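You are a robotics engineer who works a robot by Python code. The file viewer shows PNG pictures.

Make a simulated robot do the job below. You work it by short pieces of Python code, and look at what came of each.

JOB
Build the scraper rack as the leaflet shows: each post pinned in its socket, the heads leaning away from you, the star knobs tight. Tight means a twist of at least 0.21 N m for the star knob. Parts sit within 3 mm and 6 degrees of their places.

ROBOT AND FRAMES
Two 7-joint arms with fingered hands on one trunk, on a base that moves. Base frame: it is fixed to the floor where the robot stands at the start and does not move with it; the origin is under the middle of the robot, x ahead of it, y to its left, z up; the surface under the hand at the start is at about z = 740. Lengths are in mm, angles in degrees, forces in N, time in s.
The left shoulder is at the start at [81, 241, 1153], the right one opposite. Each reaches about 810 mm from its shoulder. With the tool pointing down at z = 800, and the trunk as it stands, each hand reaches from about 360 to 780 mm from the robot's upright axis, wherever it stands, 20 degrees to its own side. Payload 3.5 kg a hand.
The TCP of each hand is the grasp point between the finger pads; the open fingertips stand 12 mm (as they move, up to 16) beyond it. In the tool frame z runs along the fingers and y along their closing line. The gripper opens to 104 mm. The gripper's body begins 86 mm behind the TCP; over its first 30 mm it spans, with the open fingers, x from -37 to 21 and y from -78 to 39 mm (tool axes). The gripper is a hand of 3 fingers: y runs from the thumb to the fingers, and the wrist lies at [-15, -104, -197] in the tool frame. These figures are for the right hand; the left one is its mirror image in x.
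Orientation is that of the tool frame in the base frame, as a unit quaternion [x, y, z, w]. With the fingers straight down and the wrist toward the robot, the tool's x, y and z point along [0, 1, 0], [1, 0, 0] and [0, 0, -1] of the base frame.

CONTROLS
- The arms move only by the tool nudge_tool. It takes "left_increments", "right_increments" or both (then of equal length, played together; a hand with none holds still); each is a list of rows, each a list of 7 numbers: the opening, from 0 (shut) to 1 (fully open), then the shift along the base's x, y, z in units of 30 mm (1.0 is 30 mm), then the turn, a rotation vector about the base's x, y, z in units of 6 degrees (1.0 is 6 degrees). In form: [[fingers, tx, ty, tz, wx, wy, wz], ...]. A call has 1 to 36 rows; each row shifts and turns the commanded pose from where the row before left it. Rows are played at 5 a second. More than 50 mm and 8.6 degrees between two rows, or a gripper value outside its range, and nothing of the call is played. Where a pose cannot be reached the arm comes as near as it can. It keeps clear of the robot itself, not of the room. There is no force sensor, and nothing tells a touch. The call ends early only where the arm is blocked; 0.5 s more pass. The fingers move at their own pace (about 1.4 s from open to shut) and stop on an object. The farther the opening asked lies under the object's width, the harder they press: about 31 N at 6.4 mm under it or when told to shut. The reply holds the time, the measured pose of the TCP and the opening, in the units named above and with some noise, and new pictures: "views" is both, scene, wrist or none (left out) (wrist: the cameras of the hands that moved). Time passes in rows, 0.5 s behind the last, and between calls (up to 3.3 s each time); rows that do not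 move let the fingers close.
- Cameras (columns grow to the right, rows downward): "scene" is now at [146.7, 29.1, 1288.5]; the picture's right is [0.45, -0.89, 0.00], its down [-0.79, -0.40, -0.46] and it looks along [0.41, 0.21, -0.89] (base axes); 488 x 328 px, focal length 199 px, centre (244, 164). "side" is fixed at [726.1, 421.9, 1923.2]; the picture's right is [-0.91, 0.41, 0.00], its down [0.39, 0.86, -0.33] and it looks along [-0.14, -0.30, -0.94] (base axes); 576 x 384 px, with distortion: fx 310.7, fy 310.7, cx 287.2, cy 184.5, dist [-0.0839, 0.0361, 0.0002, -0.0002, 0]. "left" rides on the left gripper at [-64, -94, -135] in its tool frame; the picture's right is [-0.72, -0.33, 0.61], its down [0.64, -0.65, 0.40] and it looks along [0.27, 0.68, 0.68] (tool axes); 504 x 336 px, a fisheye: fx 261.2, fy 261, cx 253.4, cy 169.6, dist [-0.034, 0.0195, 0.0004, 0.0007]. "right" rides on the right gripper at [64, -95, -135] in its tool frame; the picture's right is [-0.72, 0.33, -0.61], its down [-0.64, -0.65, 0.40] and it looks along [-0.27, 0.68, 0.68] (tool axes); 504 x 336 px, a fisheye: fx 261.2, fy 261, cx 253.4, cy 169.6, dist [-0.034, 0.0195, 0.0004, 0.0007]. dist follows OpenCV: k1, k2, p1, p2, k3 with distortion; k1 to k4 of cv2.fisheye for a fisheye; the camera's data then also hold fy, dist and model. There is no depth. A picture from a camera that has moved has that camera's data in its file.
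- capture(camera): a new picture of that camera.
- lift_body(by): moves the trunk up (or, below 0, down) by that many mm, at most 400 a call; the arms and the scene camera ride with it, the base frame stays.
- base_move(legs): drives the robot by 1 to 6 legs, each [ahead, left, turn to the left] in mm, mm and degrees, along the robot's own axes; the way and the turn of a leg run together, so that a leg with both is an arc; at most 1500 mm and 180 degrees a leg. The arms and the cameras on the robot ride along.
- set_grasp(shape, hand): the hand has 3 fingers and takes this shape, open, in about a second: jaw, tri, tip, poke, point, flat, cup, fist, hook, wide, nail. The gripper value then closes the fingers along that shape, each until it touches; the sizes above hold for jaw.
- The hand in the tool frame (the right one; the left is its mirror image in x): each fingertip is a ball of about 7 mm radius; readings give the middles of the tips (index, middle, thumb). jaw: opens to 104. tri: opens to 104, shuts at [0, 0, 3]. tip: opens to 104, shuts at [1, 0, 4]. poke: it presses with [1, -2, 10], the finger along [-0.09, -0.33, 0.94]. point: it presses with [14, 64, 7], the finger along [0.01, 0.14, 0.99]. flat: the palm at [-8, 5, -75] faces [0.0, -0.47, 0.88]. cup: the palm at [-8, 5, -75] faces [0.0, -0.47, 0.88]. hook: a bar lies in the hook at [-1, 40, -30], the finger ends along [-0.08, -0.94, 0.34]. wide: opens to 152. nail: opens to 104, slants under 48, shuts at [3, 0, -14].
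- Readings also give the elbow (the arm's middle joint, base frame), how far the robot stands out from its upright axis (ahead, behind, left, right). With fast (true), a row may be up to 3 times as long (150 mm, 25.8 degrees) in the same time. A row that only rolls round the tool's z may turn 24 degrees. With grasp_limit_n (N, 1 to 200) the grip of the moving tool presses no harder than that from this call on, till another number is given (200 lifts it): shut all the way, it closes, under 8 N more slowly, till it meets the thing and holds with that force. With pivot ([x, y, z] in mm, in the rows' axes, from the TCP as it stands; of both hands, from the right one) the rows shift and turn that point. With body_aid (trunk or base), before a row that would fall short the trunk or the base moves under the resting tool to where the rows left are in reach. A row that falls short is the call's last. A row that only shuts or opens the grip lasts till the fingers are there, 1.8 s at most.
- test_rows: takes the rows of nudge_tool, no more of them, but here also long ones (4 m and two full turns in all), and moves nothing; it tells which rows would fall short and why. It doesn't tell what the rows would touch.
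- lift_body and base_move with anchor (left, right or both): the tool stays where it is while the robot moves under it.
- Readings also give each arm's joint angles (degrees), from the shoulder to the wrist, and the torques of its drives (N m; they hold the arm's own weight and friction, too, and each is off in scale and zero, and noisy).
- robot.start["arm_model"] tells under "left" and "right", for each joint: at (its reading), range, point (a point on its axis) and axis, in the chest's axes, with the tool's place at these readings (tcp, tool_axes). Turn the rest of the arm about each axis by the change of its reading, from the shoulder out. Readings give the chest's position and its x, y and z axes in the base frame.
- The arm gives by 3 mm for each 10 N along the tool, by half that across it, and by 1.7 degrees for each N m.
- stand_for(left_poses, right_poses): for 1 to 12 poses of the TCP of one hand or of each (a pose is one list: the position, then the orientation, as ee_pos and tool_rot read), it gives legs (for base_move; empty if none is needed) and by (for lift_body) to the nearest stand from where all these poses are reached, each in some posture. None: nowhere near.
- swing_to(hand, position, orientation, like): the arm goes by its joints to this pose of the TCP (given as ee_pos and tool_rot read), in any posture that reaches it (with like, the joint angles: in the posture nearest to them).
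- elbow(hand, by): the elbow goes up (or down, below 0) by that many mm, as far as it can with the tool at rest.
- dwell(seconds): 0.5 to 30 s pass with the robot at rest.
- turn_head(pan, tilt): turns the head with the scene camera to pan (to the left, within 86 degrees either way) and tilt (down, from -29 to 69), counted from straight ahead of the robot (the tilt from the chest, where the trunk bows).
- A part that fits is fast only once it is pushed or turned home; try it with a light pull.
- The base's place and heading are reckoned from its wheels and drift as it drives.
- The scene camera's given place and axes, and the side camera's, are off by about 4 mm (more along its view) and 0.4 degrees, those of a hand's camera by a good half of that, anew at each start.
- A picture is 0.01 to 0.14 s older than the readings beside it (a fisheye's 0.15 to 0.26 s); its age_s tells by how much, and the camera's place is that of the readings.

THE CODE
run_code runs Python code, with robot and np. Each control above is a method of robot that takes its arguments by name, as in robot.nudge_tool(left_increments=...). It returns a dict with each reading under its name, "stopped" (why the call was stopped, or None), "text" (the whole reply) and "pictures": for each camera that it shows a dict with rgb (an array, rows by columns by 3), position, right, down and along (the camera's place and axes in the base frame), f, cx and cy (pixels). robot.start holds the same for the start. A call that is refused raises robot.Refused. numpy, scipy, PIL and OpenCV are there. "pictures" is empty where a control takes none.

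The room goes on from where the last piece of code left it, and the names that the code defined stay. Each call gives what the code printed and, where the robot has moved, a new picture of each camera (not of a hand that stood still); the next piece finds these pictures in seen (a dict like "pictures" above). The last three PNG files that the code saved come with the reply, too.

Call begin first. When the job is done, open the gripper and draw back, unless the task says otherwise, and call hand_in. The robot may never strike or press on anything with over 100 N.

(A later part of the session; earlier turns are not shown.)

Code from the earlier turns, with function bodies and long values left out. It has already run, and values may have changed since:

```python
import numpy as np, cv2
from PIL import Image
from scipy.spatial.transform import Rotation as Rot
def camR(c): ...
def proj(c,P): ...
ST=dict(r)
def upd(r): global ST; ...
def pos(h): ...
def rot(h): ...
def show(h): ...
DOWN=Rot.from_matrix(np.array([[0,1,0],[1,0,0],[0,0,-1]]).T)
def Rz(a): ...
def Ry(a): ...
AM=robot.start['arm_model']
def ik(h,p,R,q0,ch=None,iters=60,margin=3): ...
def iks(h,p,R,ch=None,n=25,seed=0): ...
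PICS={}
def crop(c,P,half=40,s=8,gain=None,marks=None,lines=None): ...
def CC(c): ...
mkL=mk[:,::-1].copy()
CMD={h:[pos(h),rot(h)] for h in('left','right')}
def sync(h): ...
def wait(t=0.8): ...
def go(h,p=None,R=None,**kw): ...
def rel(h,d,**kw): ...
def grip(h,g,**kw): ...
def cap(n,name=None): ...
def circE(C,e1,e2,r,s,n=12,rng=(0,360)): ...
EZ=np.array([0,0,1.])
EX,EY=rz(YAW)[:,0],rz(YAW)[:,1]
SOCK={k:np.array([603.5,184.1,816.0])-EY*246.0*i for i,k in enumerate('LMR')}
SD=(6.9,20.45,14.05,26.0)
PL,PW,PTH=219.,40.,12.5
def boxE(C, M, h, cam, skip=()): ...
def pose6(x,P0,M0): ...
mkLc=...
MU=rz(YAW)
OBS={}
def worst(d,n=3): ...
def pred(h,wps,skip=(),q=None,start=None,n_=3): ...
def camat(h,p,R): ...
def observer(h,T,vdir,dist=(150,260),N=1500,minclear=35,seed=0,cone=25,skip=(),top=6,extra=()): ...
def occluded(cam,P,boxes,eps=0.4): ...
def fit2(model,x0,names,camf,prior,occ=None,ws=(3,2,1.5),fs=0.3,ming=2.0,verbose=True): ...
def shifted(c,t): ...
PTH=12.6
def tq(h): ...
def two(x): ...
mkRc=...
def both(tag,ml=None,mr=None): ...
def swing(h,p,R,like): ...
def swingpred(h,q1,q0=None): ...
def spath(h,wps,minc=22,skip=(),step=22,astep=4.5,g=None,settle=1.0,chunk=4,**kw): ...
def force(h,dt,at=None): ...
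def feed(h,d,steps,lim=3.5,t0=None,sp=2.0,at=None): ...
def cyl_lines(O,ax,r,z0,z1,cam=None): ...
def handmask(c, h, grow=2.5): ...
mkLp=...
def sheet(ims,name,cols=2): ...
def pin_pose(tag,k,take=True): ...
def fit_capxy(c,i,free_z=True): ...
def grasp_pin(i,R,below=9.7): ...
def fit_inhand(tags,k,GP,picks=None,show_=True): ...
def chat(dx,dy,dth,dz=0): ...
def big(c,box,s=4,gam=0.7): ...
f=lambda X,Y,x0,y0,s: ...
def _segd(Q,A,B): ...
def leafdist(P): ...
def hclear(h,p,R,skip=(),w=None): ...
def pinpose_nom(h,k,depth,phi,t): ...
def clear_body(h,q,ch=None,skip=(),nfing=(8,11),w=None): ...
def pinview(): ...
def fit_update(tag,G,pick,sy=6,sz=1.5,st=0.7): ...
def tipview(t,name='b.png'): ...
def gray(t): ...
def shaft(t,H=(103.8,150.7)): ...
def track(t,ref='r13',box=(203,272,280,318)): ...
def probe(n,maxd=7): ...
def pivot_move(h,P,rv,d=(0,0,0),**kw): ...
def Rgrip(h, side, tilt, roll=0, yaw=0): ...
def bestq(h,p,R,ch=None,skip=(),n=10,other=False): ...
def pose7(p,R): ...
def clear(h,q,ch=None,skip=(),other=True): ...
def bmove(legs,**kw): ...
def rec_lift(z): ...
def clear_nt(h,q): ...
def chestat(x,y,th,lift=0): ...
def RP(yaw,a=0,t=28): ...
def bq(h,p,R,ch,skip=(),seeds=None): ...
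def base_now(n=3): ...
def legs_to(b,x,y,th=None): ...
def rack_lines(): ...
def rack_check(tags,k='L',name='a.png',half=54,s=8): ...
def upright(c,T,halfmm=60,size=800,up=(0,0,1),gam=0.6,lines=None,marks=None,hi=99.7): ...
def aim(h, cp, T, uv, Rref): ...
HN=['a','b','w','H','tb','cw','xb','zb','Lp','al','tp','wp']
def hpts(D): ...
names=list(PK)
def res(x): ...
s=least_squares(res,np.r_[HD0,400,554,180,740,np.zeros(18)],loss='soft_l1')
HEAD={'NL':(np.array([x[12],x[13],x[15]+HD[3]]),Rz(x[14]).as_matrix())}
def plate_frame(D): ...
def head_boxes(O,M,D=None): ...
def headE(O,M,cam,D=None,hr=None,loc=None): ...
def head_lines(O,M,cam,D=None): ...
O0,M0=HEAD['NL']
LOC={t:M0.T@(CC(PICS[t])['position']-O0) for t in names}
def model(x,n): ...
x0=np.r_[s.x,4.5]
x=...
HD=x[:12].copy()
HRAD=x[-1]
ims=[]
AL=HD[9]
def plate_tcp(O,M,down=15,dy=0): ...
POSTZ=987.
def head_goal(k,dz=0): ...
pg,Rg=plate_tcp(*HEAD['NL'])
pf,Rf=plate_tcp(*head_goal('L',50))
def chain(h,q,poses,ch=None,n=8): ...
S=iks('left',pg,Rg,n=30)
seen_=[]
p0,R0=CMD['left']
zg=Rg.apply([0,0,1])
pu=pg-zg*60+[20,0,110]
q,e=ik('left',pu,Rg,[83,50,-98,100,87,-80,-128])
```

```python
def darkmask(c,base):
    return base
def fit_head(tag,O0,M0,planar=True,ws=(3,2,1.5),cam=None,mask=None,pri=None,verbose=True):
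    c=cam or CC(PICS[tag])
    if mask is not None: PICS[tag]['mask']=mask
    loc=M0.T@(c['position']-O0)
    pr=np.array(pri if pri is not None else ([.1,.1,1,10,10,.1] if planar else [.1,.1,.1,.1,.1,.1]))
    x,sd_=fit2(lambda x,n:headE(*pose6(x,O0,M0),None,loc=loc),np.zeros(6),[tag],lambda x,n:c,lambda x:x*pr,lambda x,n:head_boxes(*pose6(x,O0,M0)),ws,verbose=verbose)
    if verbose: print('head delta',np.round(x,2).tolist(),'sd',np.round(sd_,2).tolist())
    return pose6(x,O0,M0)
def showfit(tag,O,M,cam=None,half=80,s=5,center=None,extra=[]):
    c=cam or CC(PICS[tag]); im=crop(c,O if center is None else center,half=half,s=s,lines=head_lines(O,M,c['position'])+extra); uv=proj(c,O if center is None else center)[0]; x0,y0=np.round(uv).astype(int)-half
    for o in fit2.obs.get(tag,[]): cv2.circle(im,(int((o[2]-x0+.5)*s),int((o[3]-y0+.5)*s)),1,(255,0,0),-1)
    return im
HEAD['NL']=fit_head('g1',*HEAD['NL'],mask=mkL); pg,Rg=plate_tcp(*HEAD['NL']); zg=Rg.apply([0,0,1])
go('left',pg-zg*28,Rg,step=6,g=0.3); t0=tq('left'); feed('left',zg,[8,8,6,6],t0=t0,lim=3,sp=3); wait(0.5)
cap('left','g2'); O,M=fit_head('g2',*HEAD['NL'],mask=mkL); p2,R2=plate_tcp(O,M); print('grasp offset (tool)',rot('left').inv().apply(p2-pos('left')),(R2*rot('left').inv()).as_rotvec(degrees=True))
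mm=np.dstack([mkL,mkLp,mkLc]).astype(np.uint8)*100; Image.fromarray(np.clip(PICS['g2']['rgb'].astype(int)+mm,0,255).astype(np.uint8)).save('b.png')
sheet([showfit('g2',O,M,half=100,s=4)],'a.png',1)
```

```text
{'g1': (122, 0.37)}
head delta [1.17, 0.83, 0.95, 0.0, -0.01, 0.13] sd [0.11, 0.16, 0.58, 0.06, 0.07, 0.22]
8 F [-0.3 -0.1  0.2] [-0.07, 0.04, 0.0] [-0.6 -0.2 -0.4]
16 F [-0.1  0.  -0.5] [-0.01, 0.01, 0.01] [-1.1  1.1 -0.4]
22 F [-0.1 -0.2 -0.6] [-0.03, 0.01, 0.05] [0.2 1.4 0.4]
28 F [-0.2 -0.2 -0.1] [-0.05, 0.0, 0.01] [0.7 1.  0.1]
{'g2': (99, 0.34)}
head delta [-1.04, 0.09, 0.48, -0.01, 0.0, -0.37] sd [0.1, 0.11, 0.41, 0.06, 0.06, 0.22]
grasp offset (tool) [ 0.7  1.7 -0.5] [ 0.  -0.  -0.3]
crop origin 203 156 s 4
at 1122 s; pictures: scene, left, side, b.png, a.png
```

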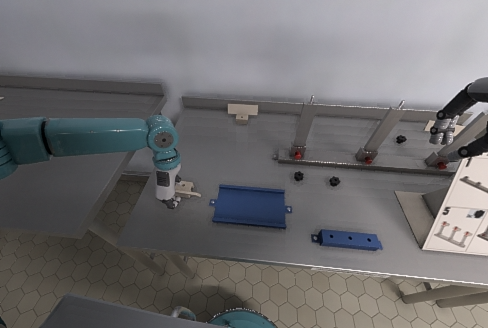

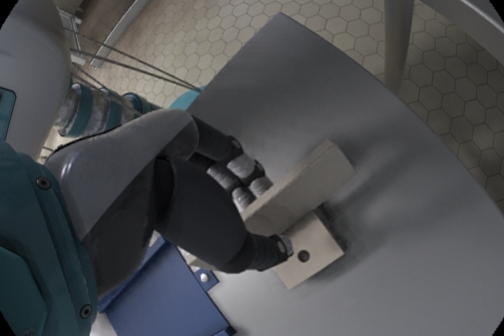

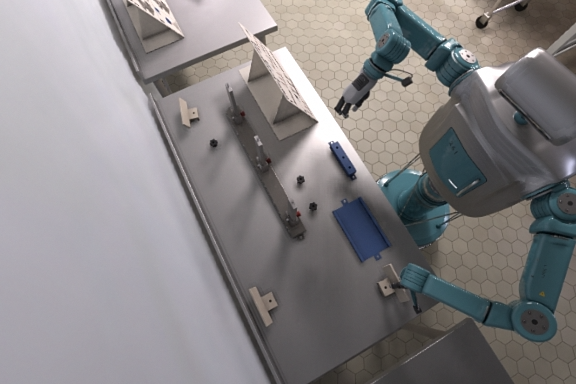

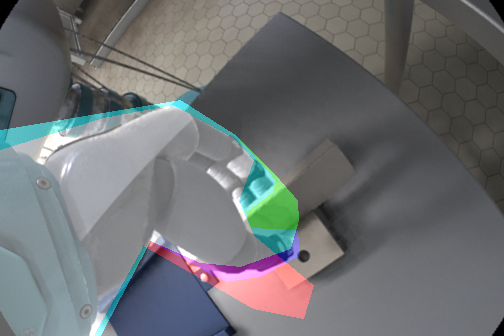

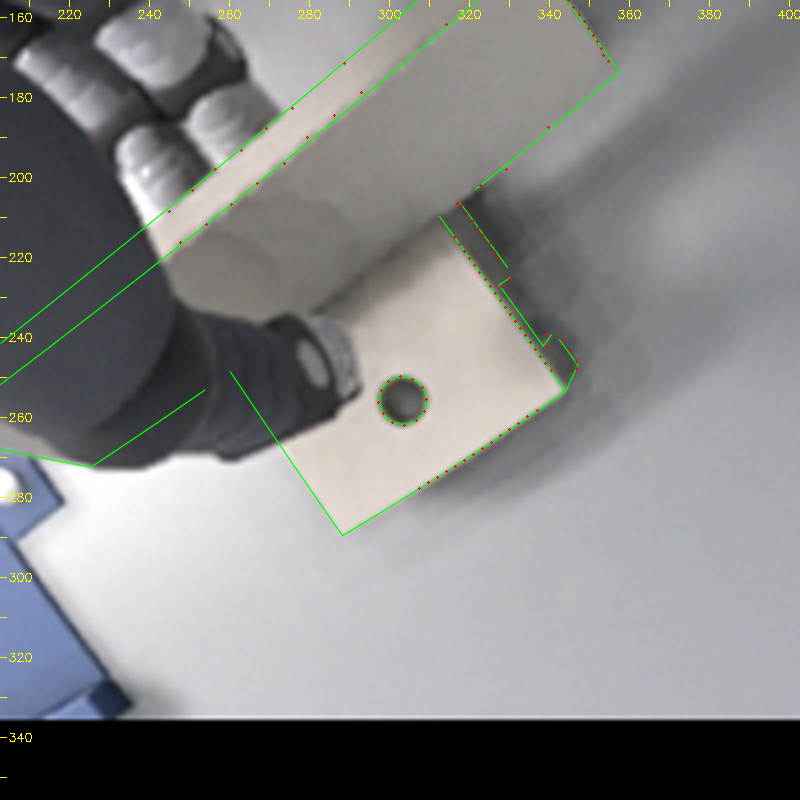

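```python
rel('left',rot('left').apply([0.3,1.8,0]),free=False,check=False)
t0=tq('left'); grip('left',0.14,grasp_limit_n=25); grip('left',0.0,grasp_limit_n=25); wait(0.5); print(force('left',tq('left')-t0))
def polymask(P,flip=False):
    m=np.zeros((336,504),np.uint8); P=np.array(P); 
    if flip: P=np.c_[504-P[:,0],P[:,1]]
    cv2.fillPoly(m,[P.astype(np.int32)],1); return m>0
PLH=[(0,135),(180,100),(225,125),(262,160),(280,190),(262,197),(244,210),(252,219),(275,215),(290,226),(290,246),(255,262),(225,271),(195,262),(155,240),(100,336),(0,336)]
mkH={'left':polymask(PLH),'right':polymask(PLH,True)}
cap('left','g3'); O,M=fit_head('g3',*HEAD['NL'],mask=mkH['left'],planar=False,pri=[.1,.1,.3,.3,.3,.1]); i1=showfit('g3',O,M,half=100,s=4)
def to_tool(tag,h,O,M): tp,tR=PICS[tag]['T'][h]; return tR.inv().apply(O-tp),tR.as_matrix().T@M
def from_tool(h,G,T=None): tp,tR=T or (pos(h),rot(h)); return tp+tR.apply(G[0]),tR.as_matrix()@G[1]
GH=to_tool('g3','left',O,M)
rel('left',[0,0,12],step=2,free=False,check=False); print(force('left',tq('left')-t0)); rel('left',[0,0,28],step=5,free=False,check=False); wait(0.5); print(force('left',tq('left')-t0),ST['left_fingertips'])
cap('left','g4'); O,M=fit_head('g4',*from_tool('left',GH),mask=mkH['left'],planar=False); GH=to_tool('g4','left',O,M)
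sheet([i1,showfit('g4',O,M,half=100,s=4)],'a.png',2)
```

```text
left width 13.1 tips [[-9.3, 14.3, 4.2], [9.1, 14.4, 4.1], [0.6, -14.3, 3.3]]
left width 0.0 tips [[-9.9, 7.4, 3.6], [5.0, 7.9, 2.3], [0.4, -8.8, 2.8]]
[-0.1 -0.4 -0.7]
{'g3': (118, 0.57)}
head delta [-1.32, 0.21, 3.33, 1.52, 1.65, -3.29] sd [0.12, 0.16, 0.55, 0.54, 0.46, 0.19]
crop origin 203 159 s 4
[-0.1 -0.1 -0.2]
[ 0.1  0.1 -1.6] [[-10.7, 6.6, 4.3], [5.5, 8.4, 2.8], [-1.7, -9.2, 2.6]]
{'g4': (128, 0.33)}
head delta [0.04, 0.63, -4.66, -0.98, -1.88, 1.8] sd [0.1, 0.12, 0.43, 0.35, 0.34, 0.15]
crop origin 206 158 s 4
at 1133 s; pictures: scene, left, side, a.png
```

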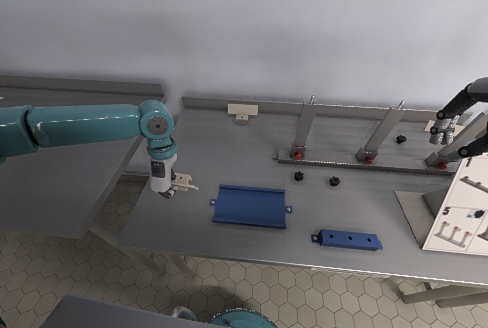

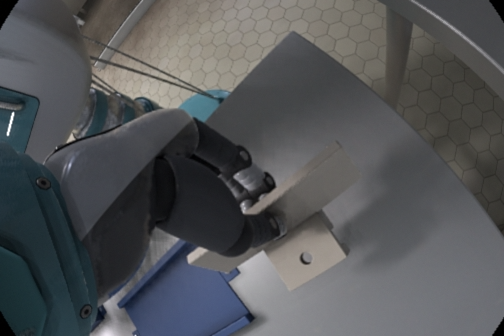

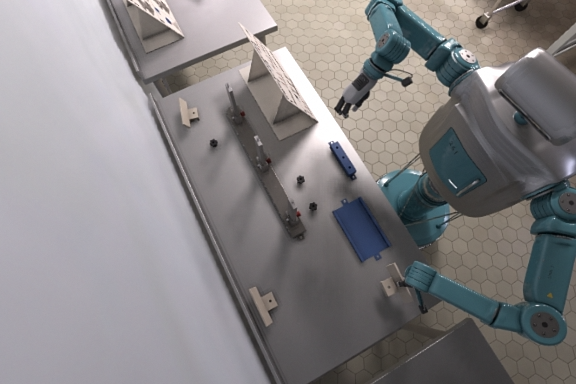

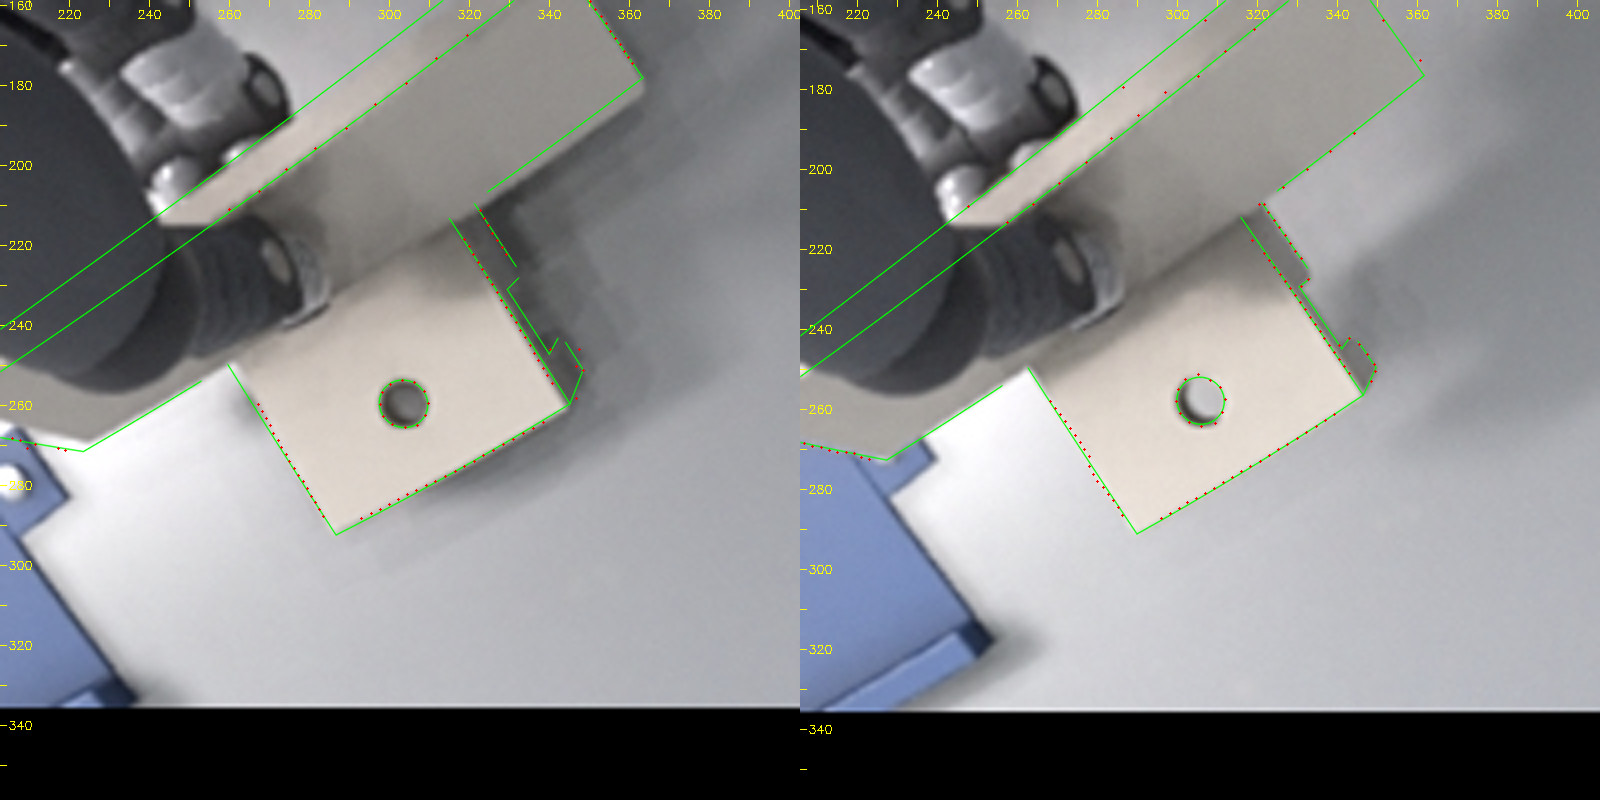

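```python
OBS.pop('hNL')
def head_tool(G,O,M): R=M@G[1].T; return O-R@G[0],Rot.from_matrix(R)
up=np.array([430,500,930.]); p0,R0=CMD['left']
wps=[(up,R0),(up,Rz(92)*R0),(up,Rz(184)*R0)]; print(pred('left',wps))
spath('left',wps,step=15,astep=4.5); wait(0.5)
cap('left','g5'); O,M=fit_head('g5',*from_tool('left',GH),mask=mkH['left'],planar=False); GH=to_tool('g5','left',O,M); print(np.round(M,3).tolist())
sheet([showfit('g5',O,M,half=100,s=4)],'a.png',1)
qL=np.array(ST['left_joint angles'])
for x,y,th,lf in ((20,60,-15,80),(20,100,-20,100),(20,150,-15,100),(20,0,-10,100),(20,60,-15,150),(20,0,0,100),(20,100,-30,100),(20,-40,-20,120)):
    ch=chestat(x,y,th,lf); o=[]
    for dz in (70,0):
        p,R=head_tool(GH,*head_goal('L',dz)); q,e=ik('left',p,R,qL,ch); o.append((round(e),q.round().astype(int).tolist()))
    print(x,y,th,lf,o)
```

```text
({'table': 92, 'cradle': 114, 'nbL': 226}, 0, [104, 45, -98, 99, 81, -78, 60])
left clear {'table': 113, 'cradle': 121, 'nbL': 243} q [103.1, 45.6, -97.0, 99.2, 80.7, -78.3, 59.5]
{'g5': (146, 0.52)}
head delta [-0.52, -1.27, 0.44, 1.89, 0.47, 2.36] sd [0.08, 0.09, 0.3, 0.3, 0.33, 0.12]
[[0.997, -0.071, 0.013], [0.071, 0.997, -0.022], [-0.011, 0.023, 1.0]]
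crop origin 207 158 s 4
20 60 -15 80 [(0, [107, 42, -95, 74, 87, -84, 50]), (0, [100, 43, -97, 76, 84, -77, 52])]
20 100 -20 100 [(0, [105, 45, -96, 78, 86, -83, 56]), (0, [98, 45, -99, 79, 82, -75, 58])]
20 150 -15 100 [(0, [103, 28, -96, 65, 87, -82, 55]), (0, [96, 28, -98, 65, 83, -75, 57])]
20 0 -10 100 [(0, [103, 40, -96, 67, 88, -81, 41]), (0, [97, 40, -98, 68, 85, -73, 42])]
20 60 -15 150 [(0, [98, 40, -98, 71, 85, -76, 49]), (0, [91, 39, -100, 69, 82, -68, 50])]
20 0 0 100 [(0, [101, 19, -94, 46, 90, -80, 30]), (0, [95, 19, -96, 47, 88, -73, 32])]
20 100 -30 100 [(0, [107, 63, -97, 91, 84, -85, 60]), (0, [99, 63, -100, 91, 80, -76, 62])]
20 -40 -20 120 [(0, [103, 63, -98, 81, 86, -80, 41]), (0, [96, 62, -100, 80, 84, -70, 42])]
at 1151 s; pictures: scene, left, side, a.png
```

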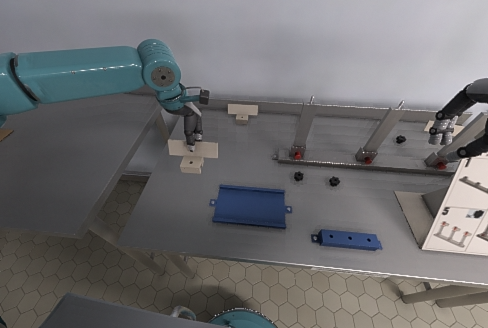

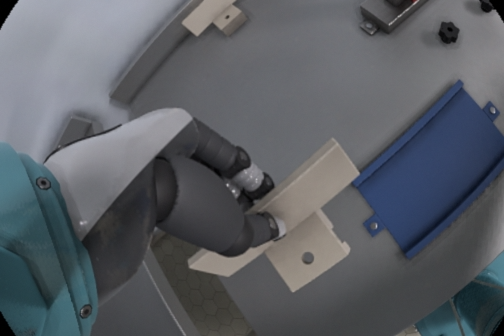

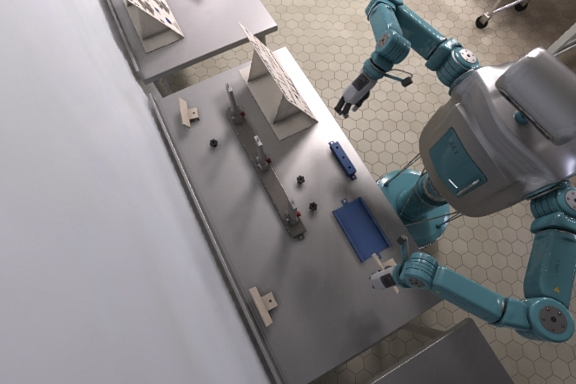

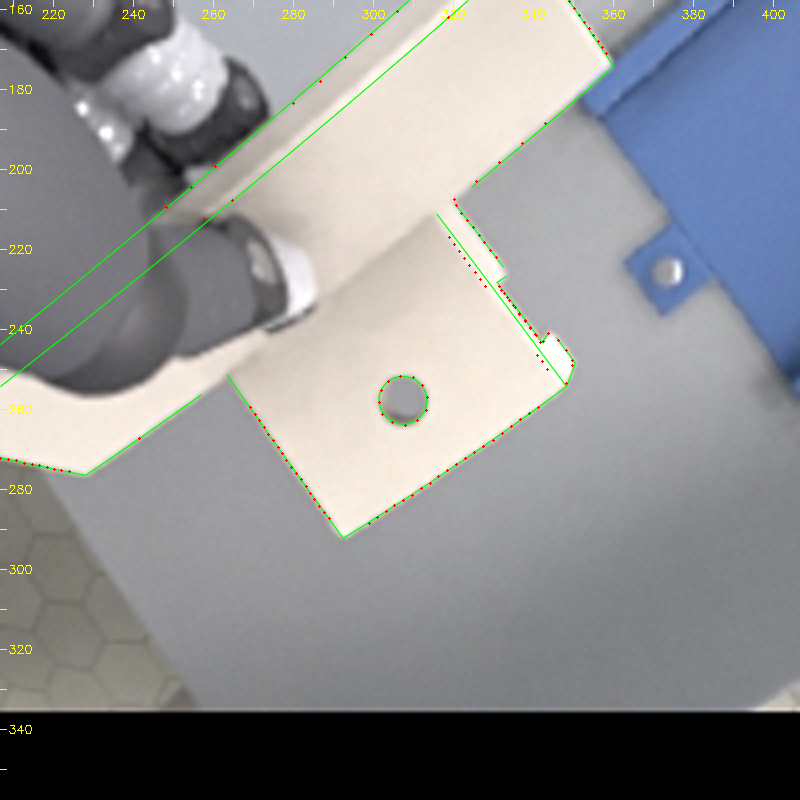

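```python
p0,R0=CMD['left']; spath('left',[(np.array([420,500,1020.]),R0)],step=15)
def lift(by):
    r=upd(robot.lift_body(by=by)); wait(0.8); sync('left'); sync('right'); print('trunk',ST['trunk travel left (down, up)'],pos('left'),pos('right'),[l for l in r['text'].split('\n') if 'short' in l])
lift(90)
b=np.array(ST['robot x, y, heading'])
for t in (0,.5,1):
    x,y,th=b+(np.array([5,40,-8])-b)*t; ch=chestat(x,y,th,90); print(worst(clear('left',ST['left_joint angles'],ch)),worst(clear('right',ST['right_joint angles'],ch)))
bmove(legs_to(b,5,40,-8)); show('left'); show('right')
```

```text
left clear {'cradle': 209, 'table': 221, 'postL': 300} q [113.0, 46.0, -93.0, 100.3, 89.3, -87.9, 58.7]
trunk [-349.0, 405.0] [ 420.3  500.2 1110.3] [ 333.4   24.7 1189.6] []
{'postL': 329, 'cradle': 331, 'table': 345} {'leaf': 260, 'postM': 302, 'postL': 315}
{'postL': 179, 'sockL': 317, 'cradle': 330} {'leaf': 183, 'postM': 276, 'postR': 322}
{'postL': 89, 'postM': 235, 'sockL': 274} {'leaf': 173, 'postR': 259, 'postM': 316}
base [2.8, 39.5, -7.6] []
left pos [ 529.5  184.3 1110. ] w 0.6 x [0.051, 0.999, -0.005] y [0.914, -0.049, -0.404] z [-0.404, 0.016, -0.915] 
   q [86.6, 39.2, -62.0, 93.0, 72.9, -104.7, 51.9] tq [14.28, 0.25, 5.71, 0.0, 0.01, 0.37, -0.08] elb [353.6, 405.4, 1229.5] t 1160.2
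right pos [ 390.3 -277.8 1189. ] w 18.8 x [-0.028, 1.0, 0.003] y [1.0, 0.028, 0.0] z [-0.0, 0.003, -1.0] 
   q [86.9, 64.7, -49.8, 127.3, -102.1, 94.4, -132.0] tq [10.64, 0.78, 6.91, -0.77, -0.33, -0.54, 0.0] elb [140.1, -486.4, 1249.3] t 1160.2
at 1160 s; pictures: scene, right, left, side
```

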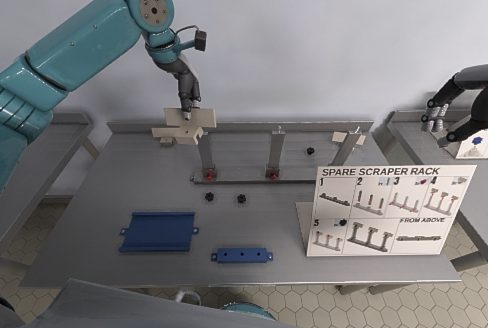

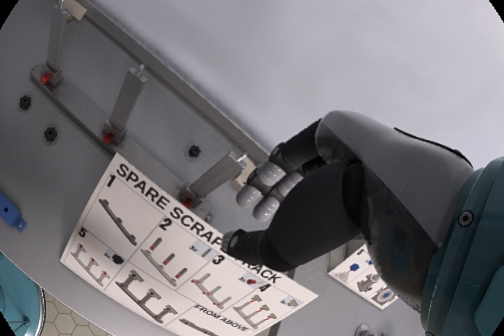

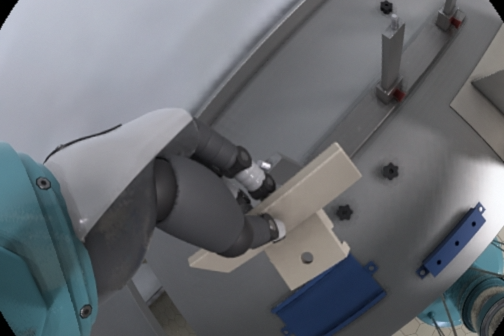

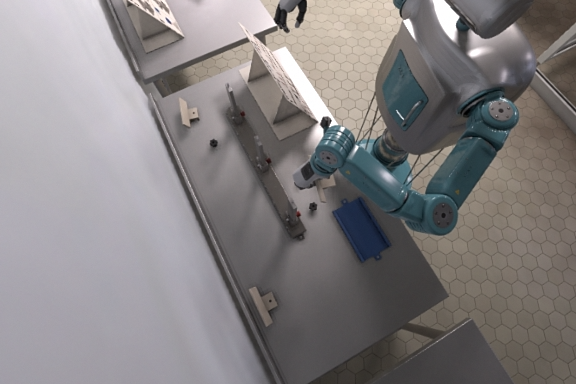

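```python
p,R=head_tool(GH,*head_goal('L',62)); print(p,pred('left',[(p+[0,0,25],R),(p,R)],skip=('postL',)))
spath('left',[(p+[0,0,25],R),(p,R)],skip=('postL',),step=12,astep=3); wait(0.5)
OBS['headL']=(np.array([*SOCK['L'][:2],1030])+EX*17,MU,(35,70,62))
TP=np.array([*SOCK['L'][:2],1008.])
ob=observer('right',TP,[0.72,0.68,-0.05],dist=(160,250),N=3000,minclear=40,cone=22,top=8)
for p,R in ob: print(camat('right',p,R)['position'],pred('right',[(p+[-60,-60,60],R),(p,R)]))
```

```text
[ 642.9  187.3 1079.2] ({'wall': 205, 'postM': 224, 'sockL': 244}, 0, [90, 25, -65, 54, 65, -93, 35])
left clear {'wall': 205, 'postM': 225, 'sockL': 244} q [89.3, 24.9, -64.2, 54.9, 64.4, -93.3, 34.7]
37 [467.9 215.6 974.5] {'d': 184, 'ang': 6, 'uv': array([72., 97.]), 'cl': {'leaf': 97, 'headL': 98, 'postL': 109}, 'q': array([ 37.,  -3., -57.,  72., -96.,  31., -70.]), 'z': [0.18, 0.9, 0.4]}
40 [ 488.4  218.  1005.7] {'d': 203, 'ang': 3, 'uv': array([162.,  78.]), 'cl': {'headL': 67, 'postL': 78, 'pins': 126}, 'q': array([  25.,  -15.,  -42.,   63.,  -70.,   24., -127.]), 'z': [0.21, 0.75, 0.63]}
41 [506.8 239.2 978.1] {'d': 164, 'ang': 6, 'uv': array([ 85., 139.]), 'cl': {'headL': 58, 'postL': 81, 'sockL': 131}, 'q': array([  38.,  -10.,  -58.,   71., -138.,   29.,  -22.]), 'z': [0.46, 0.84, 0.28]}
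42 [516.3 202.6 910.5] {'d': 163, 'ang': 4, 'uv': array([85., 88.]), 'cl': {'postL': 45, 'sockL': 69, 'headL': 71}, 'q': array([  44.,   -5.,  -64.,   62., -132.,   25.,  -67.]), 'z': [0.11, 0.99, -0.03]}
44 [ 509.9  240.7 1015.9] {'d': 170, 'ang': 7, 'uv': array([124., 103.]), 'cl': {'headL': 52, 'postL': 77, 'arm': 127}, 'q': array([  34.,  -15.,  -54.,   57.,  -43.,   16., -121.]), 'z': [0.39, 0.63, 0.67]}
44 [492.  185.5 931.5] {'d': 207, 'ang': 6, 'uv': array([116.,  90.]), 'cl': {'postL': 65, 'leaf': 68, 'headL': 81}, 'q': array([  40.,    0.,  -64.,   64.,  -81.,   16., -116.]), 'z': [0.03, 0.97, 0.22]}
45 [511.2 228.8 993.1] {'d': 170, 'ang': 8, 'uv': array([ 89., 242.]), 'cl': {'headL': 55, 'postL': 69, 'postM': 122}, 'q': array([  42.,   -8.,  -57.,   74., -121.,   35.,    5.]), 'z': [0.67, 0.72, 0.17]}
45 [ 481.   226.1 1049.5] {'d': 171, 'ang': 16, 'uv': array([91., 78.]), 'cl': {'headL': 85, 'postL': 109, 'pins': 126}, 'q': array([  33.,  -15.,  -52.,   53.,  -29.,   38., -119.]), 'z': [0.35, 0.45, 0.82]}
[ 483.9   44.5 1015.8] ({'leaf': 93, 'headL': 98, 'postL': 109}, 0, [39, -1, -62, 72, -92, 27, -69])
[ 456.6   44.2 1008.2] ({'headL': 67, 'postL': 78, 'leaf': 97}, 0, [53, -3, -93, 63, -112, -24, -36])
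[ 486.2   72.4 1032.5] ({'headL': 58, 'postL': 81, 'leaf': 97}, 0, [41, -8, -62, 71, -139, 27, -16])
[ 486.2   73.2 1026.9] ({'postL': 45, 'sockL': 69, 'headL': 71}, 0, [45, -4, -67, 62, -132, 23, -64])
[479.9  67.8 995.6] ({'headL': 52, 'postL': 77, 'leaf': 98}, 0, [55, -9, -93, 57, -110, -23, -15])
[ 466.1   29.4 1010.2] ({'leaf': 65, 'postL': 65, 'headL': 81}, 0, [41, 1, -66, 64, -78, 15, -117])
[ 495.2   53.3 1005.7] ({'headL': 55, 'postL': 69, 'leaf': 93}, 0, [46, -6, -62, 74, -118, 31, 9])
[484.2  68.3 970. ] ({'leaf': 62, 'headL': 85, 'postL': 109}, 0, [28, -20, -38, 53, -50, 43, -110])
at 1166 s; pictures: scene, left, side
```

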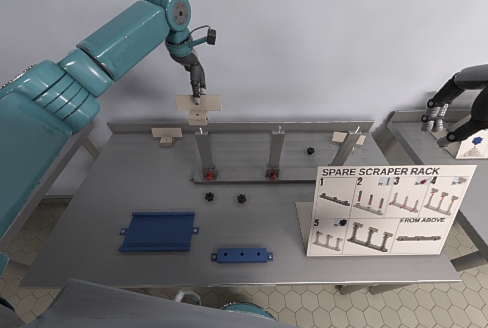

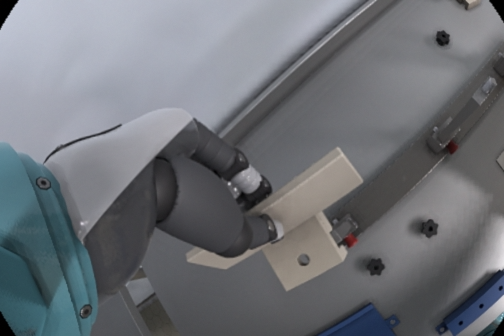

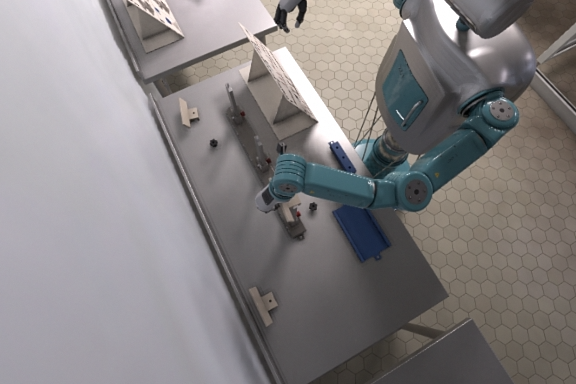

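```python
p,R=ob[0]; spath('right',[(p+[-60,-60,60],R),(p,R)],minc=35); wait(0.5); both('a1'); cap('scene','a1s')
O,M=fit_head('a1l',*from_tool('left',GH),mask=mkH['left'],planar=False,ws=(6,4,2.5,1.5)); GH=to_tool('a1l','left',O,M); i1=showfit('a1l',O,M,half=100,s=4)
print((O-head_goal('L')[0])@MU,Rot.from_matrix(MU.T@M).as_rotvec(degrees=True))
c=CC(PICS['a1r']); L=[l for l in rack_lines() if np.linalg.norm(np.mean(l,0)[:2]-SOCK['L'][:2])<100]
i2=upright(c,TP+[0,0,25],halfmm=75,size=800,lines=head_lines(O,M,c['position'])+L)[0]
sheet([i1,i2],'a.png')
```

```text
right clear {'leaf': 95, 'headL': 97, 'postL': 108} q [39.4, -1.7, -61.4, 71.0, -91.8, 27.5, -70.4]
{'a1l': (140, 0.59)}
head delta [-0.29, 4.86, -0.76, -2.59, -2.56, -4.47] sd [0.09, 0.12, 0.44, 0.3, 0.53, 0.17]
crop origin 202 161 s 4
[-0.5  5.9 61.3] [-2.7 -2.5 -4.8]
at 1179 s; pictures: scene, right, side, a.png
```

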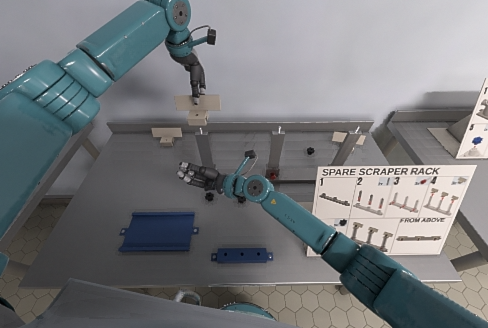

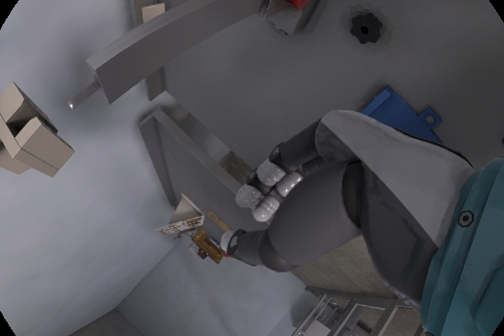

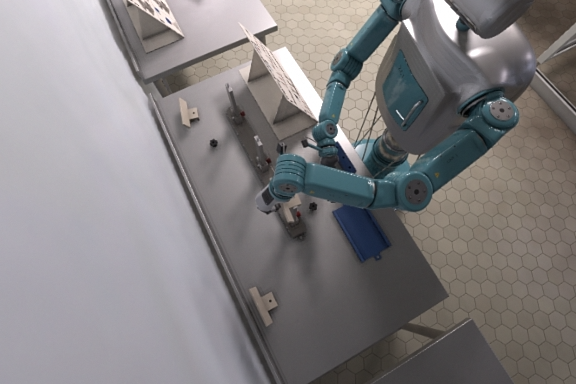

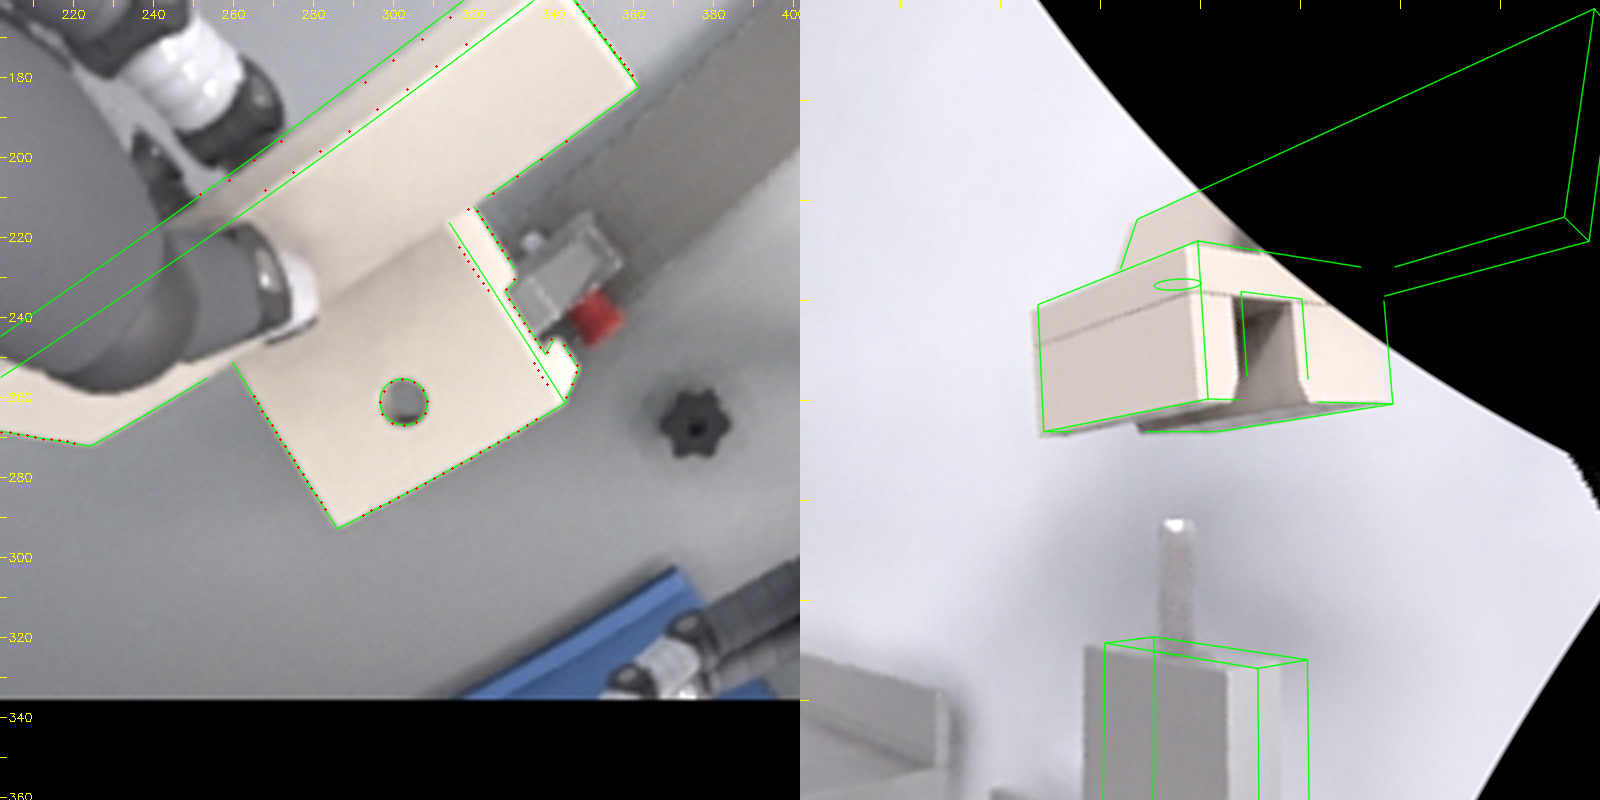

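```python
print(ST['left_fingertips'],ST['left_gripper_width'])
cp=CC(PICS['a1r'])['position']; p,R=aim('right',cp+[0,0,0],TP+[0,0,12],(135,140),CMD['right'][1]); print(p,pred('right',[(p,R)]))
STUD=(4.0,25.0)
def post_model(k,x):
    # x: dx,dy,dz,dyaw of socket, tilt offsets of the post top (rail frame)
    M=Rz(x[3]).as_matrix()@MU; C=SOCK[k]+np.array(x[:3]); ax=np.array([x[4]/200,x[5]/200,1.]); Mp=M@Rot.align_vectors([ax/np.linalg.norm(ax)],[[0,0,1]])[0].as_matrix()
    top=C-EZ*27+Mp[:,2]*(POSTZ-SOCK[k][2]+27); return C,M,top,Mp
def postE2(k,x,cam0,stud=True):
    C,M,top,Mp=post_model(k,x); C0,M0,top0,Mp0=post_model(k,np.zeros(6)); cam=top+Mp@(Mp0.T@(cam0-top0))
    E=[e for e in boxE(top-Mp[:,2]*35,Mp,(PTH/2,PW/2,35),cam) if max((e[0]-top)@Mp[:,2],(e[1]-top)@Mp[:,2])>-1]
    E+=[e for e in boxE(top-Mp[:,2]*115,Mp,(PTH/2,PW/2,45),cam) if abs((e[0]-e[1])@Mp[:,2])>5]
    cs=C+M@(M0.T@(cam0-C0)); E+=[e for e in boxE(C-EZ*22,M,(SD[2],SD[3],22),cs) if max(e[0][2],e[1][2])>C[2]-1]
    if stud:
        n=np.cross(Mp[:,2],top-cam); n/=np.linalg.norm(n)
        for s in (-1,1): E.append((top+s*n*STUD[0]+Mp[:,2]*2,top+s*n*STUD[0]+Mp[:,2]*(STUD[1]-3),0))
    return E
def post_boxes(k,x):
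    C,M,top,Mp=post_model(k,x); return [(top-Mp[:,2]*105,Mp,(PTH/2,PW/2,105)),(C-EZ*25,M,(SD[2],SD[3],25))]
def camadj(c,x):
    d=shifted(c,x[:3]); d['right'],d['down'],d['along']=camR(c)@Rot.from_rotvec(np.radians(x[3:6])).as_matrix().T; return d
def fit_hp(tags,k,O0,M0,xp0=None,ws=(3,2,1.5),xc0=None,verbose=True,ppri=(.15,.15,1,1,.5,.5)):
    cams={t:CC(PICS[t]) for t in tags}; loc={t:M0.T@(cams[t]['position']-O0) for t in tags}; xp0=np.zeros(6) if xp0 is None else np.array(xp0)
    x0=np.r_[np.zeros(6),xp0,np.zeros(6*len(tags)) if xc0 is None else xc0]; n=len(tags)
    camf=lambda x,t:camadj(cams[t],x[12+6*tags.index(t):18+6*tags.index(t)])
    model=lambda x,t:headE(*pose6(x,O0,M0),None,loc=loc[t])+postE2(k,x[6:12],cams[t]['position'])
    cw=np.tile([.6,.6,.6,3,3,3],n)
    x,sd_=fit2(model,x0,tags,camf,lambda x:np.r_[x[:6]*.05,(x[6:12]-xp0)*np.array(ppri),x[12:]*cw],lambda x,t:head_boxes(*pose6(x,O0,M0))+post_boxes(k,x[6:12]),ws,verbose=verbose)
    O,M=pose6(x,O0,M0); C,Ms,top,Mp=post_model(k,x[6:12])
    r=dict(O=O,M=M,top=top,Mp=Mp,xp=x[6:12],xc=x[12:],cams={t:camf(x,t) for t in tags},k=k,tags=tags)
    ceil=O-M[:,2]*HD[4]; r['d']=Mp.T@(ceil-top); r['rv']=Rot.from_matrix(Mp.T@M).as_rotvec(degrees=True)
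    if verbose: print('ceiling hole - post top',np.round(r['d'],2).tolist(),'rot',r['rv'],'| post',x[6:12],'cams',np.round(x[12:],1).tolist())
    return r
def show_hp(r,name='a.png',halfmm=55,size=800,lines=True):
    ims=[]
    for t in r['tags']:
        c=r['cams'][t]; bx=head_boxes(r['O'],r['M'])+post_boxes(r['k'],r['xp']); L=head_lines(r['O'],r['M'],c['position'])
        for e in postE2(r['k'],r['xp'],c['position']):
            P=np.linspace(e[0],e[1],13); oc=occluded(c['position'],P,bx); L+=[P[i:i+2] for i in range(12) if not(oc[i] or oc[i+1])]
        L+=cyl_lines(r['top']+r['Mp'][:,2]*STUD[1],r['Mp'][:,2],3,0,0)[:1]
        ims.append(upright(c,r['O']*.6+r['top']*.4,halfmm=halfmm,size=size,lines=L if lines else None,gam=0.8)[0])
    sheet(ims,name,len(ims))
spath('right',[(p,R)],minc=30); wait(0.5); both('a2')
PICS['a2l']['mask']=mkH['left']; PICS['a2r']['mask']=mkRc|handmask(PICS['a2r'],'left')
O,M=from_tool('left',GH); r=fit_hp(['a2l','a2r'],'L',O,M,xp0=[-1,5,0,0,0,0],ws=(5,3,2,1.5)); show_hp(r)
```

```text
[[-7.9, 5.3, 2.5], [14.2, 7.4, 3.2], [4.1, -11.1, 2.6]] 2.2
[521.2 218.5 997.5] ({'headL': 40, 'postL': 54, 'leaf': 119}, 0, [35, -10, -54, 63, -86, 13, -88])
right clear {'headL': 37, 'postL': 52, 'leaf': 108} q [36.7, -9.4, -57.1, 62.5, -79.8, 10.4, -89.8]
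{'a2l': (95, 0.71), 'a2r': (232, 0.44)}
ceiling hole - post top [0.93, 0.56, 65.53] rot [-1.1  0.1 -2.4] | post [-1.3  5.2 -1.6 -0.2 -0.3  0.3] cams [0.2, 0.3, 1.0, 0.5, 0.0, -0.2, -0.2, -0.3, 0.5, 0.0, -0.1, 0.4]
at 1184 s; pictures: scene, right, side, a.png
```

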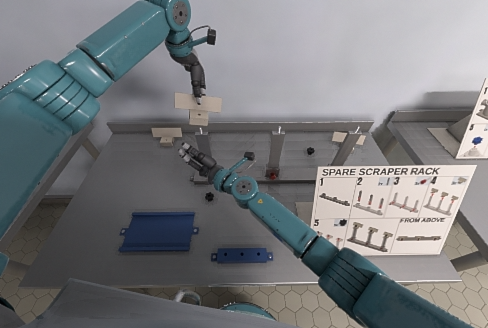

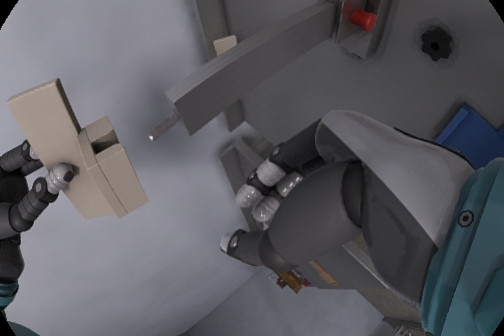

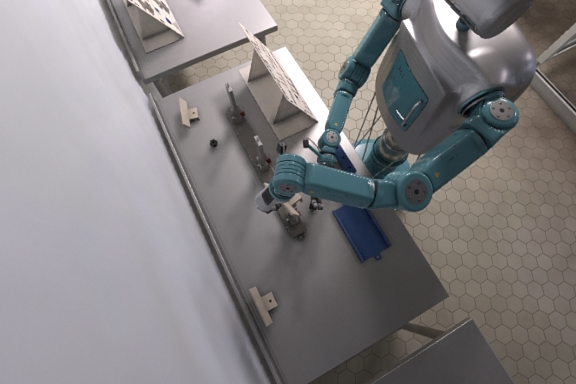

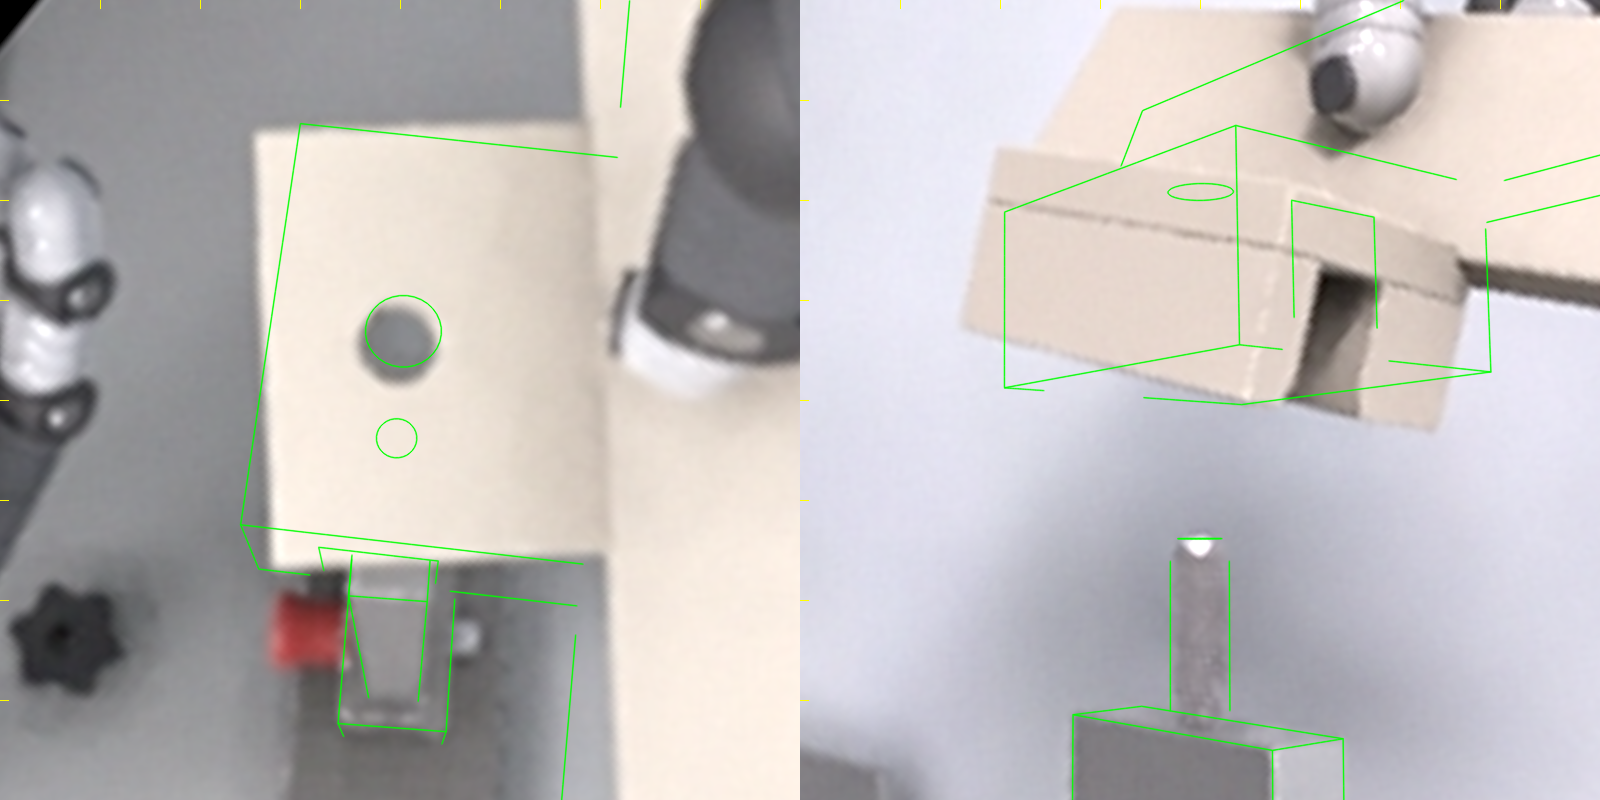

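```python
r0=robot.capture(camera='left'); print(r0['time_s'],r0['left_fingertips'],r0['left_gripper_width'],ST['left_fingertips']); both('a3')
sheet([crop(PICS[t],[270,215],half=90,s=3) for t in ('g5','a1l','a2l','a3l')]+[crop(PICS[t],[55,165],half=54,s=5) for t in ('a2r','a3r')],'a.png',3)
```

```text
Traceback (most recent call last):
  File "code204", line 1, in <module>
    r0=robot.capture(camera='left'); print(r0['time_s'],r0['left_fingertips'],r0['left_gripper_width'],ST['left_fingertips']); both('a3')
                                           ~~^^^^^^^^^^
KeyError: 'time_s'
at 1184 s; pictures: none, as the robot has not moved
```

```python
print(ST['left_fingertips'],ST['left_gripper_width'],ST['time_s']); both('a3')
sheet([crop(PICS[t],[270,215],half=90,s=3) for t in ('g5','a1l','a2l','a3l')]+[crop(PICS[t],[55,165],half=54,s=5) for t in ('a2r','a3r')],'a.png',3)
```

```text
[[-8.7, 10.3, 5.1], [13.2, 3.3, 2.0], [-4.6, -8.8, 3.1]] 1.2 1183.9
crop origin 180 125 s 3
crop origin 180 125 s 3
crop origin 180 125 s 3
crop origin 180 125 s 3
crop origin 1 111 s 5
crop origin 1 111 s 5
at 1184 s; pictures: a.png
```

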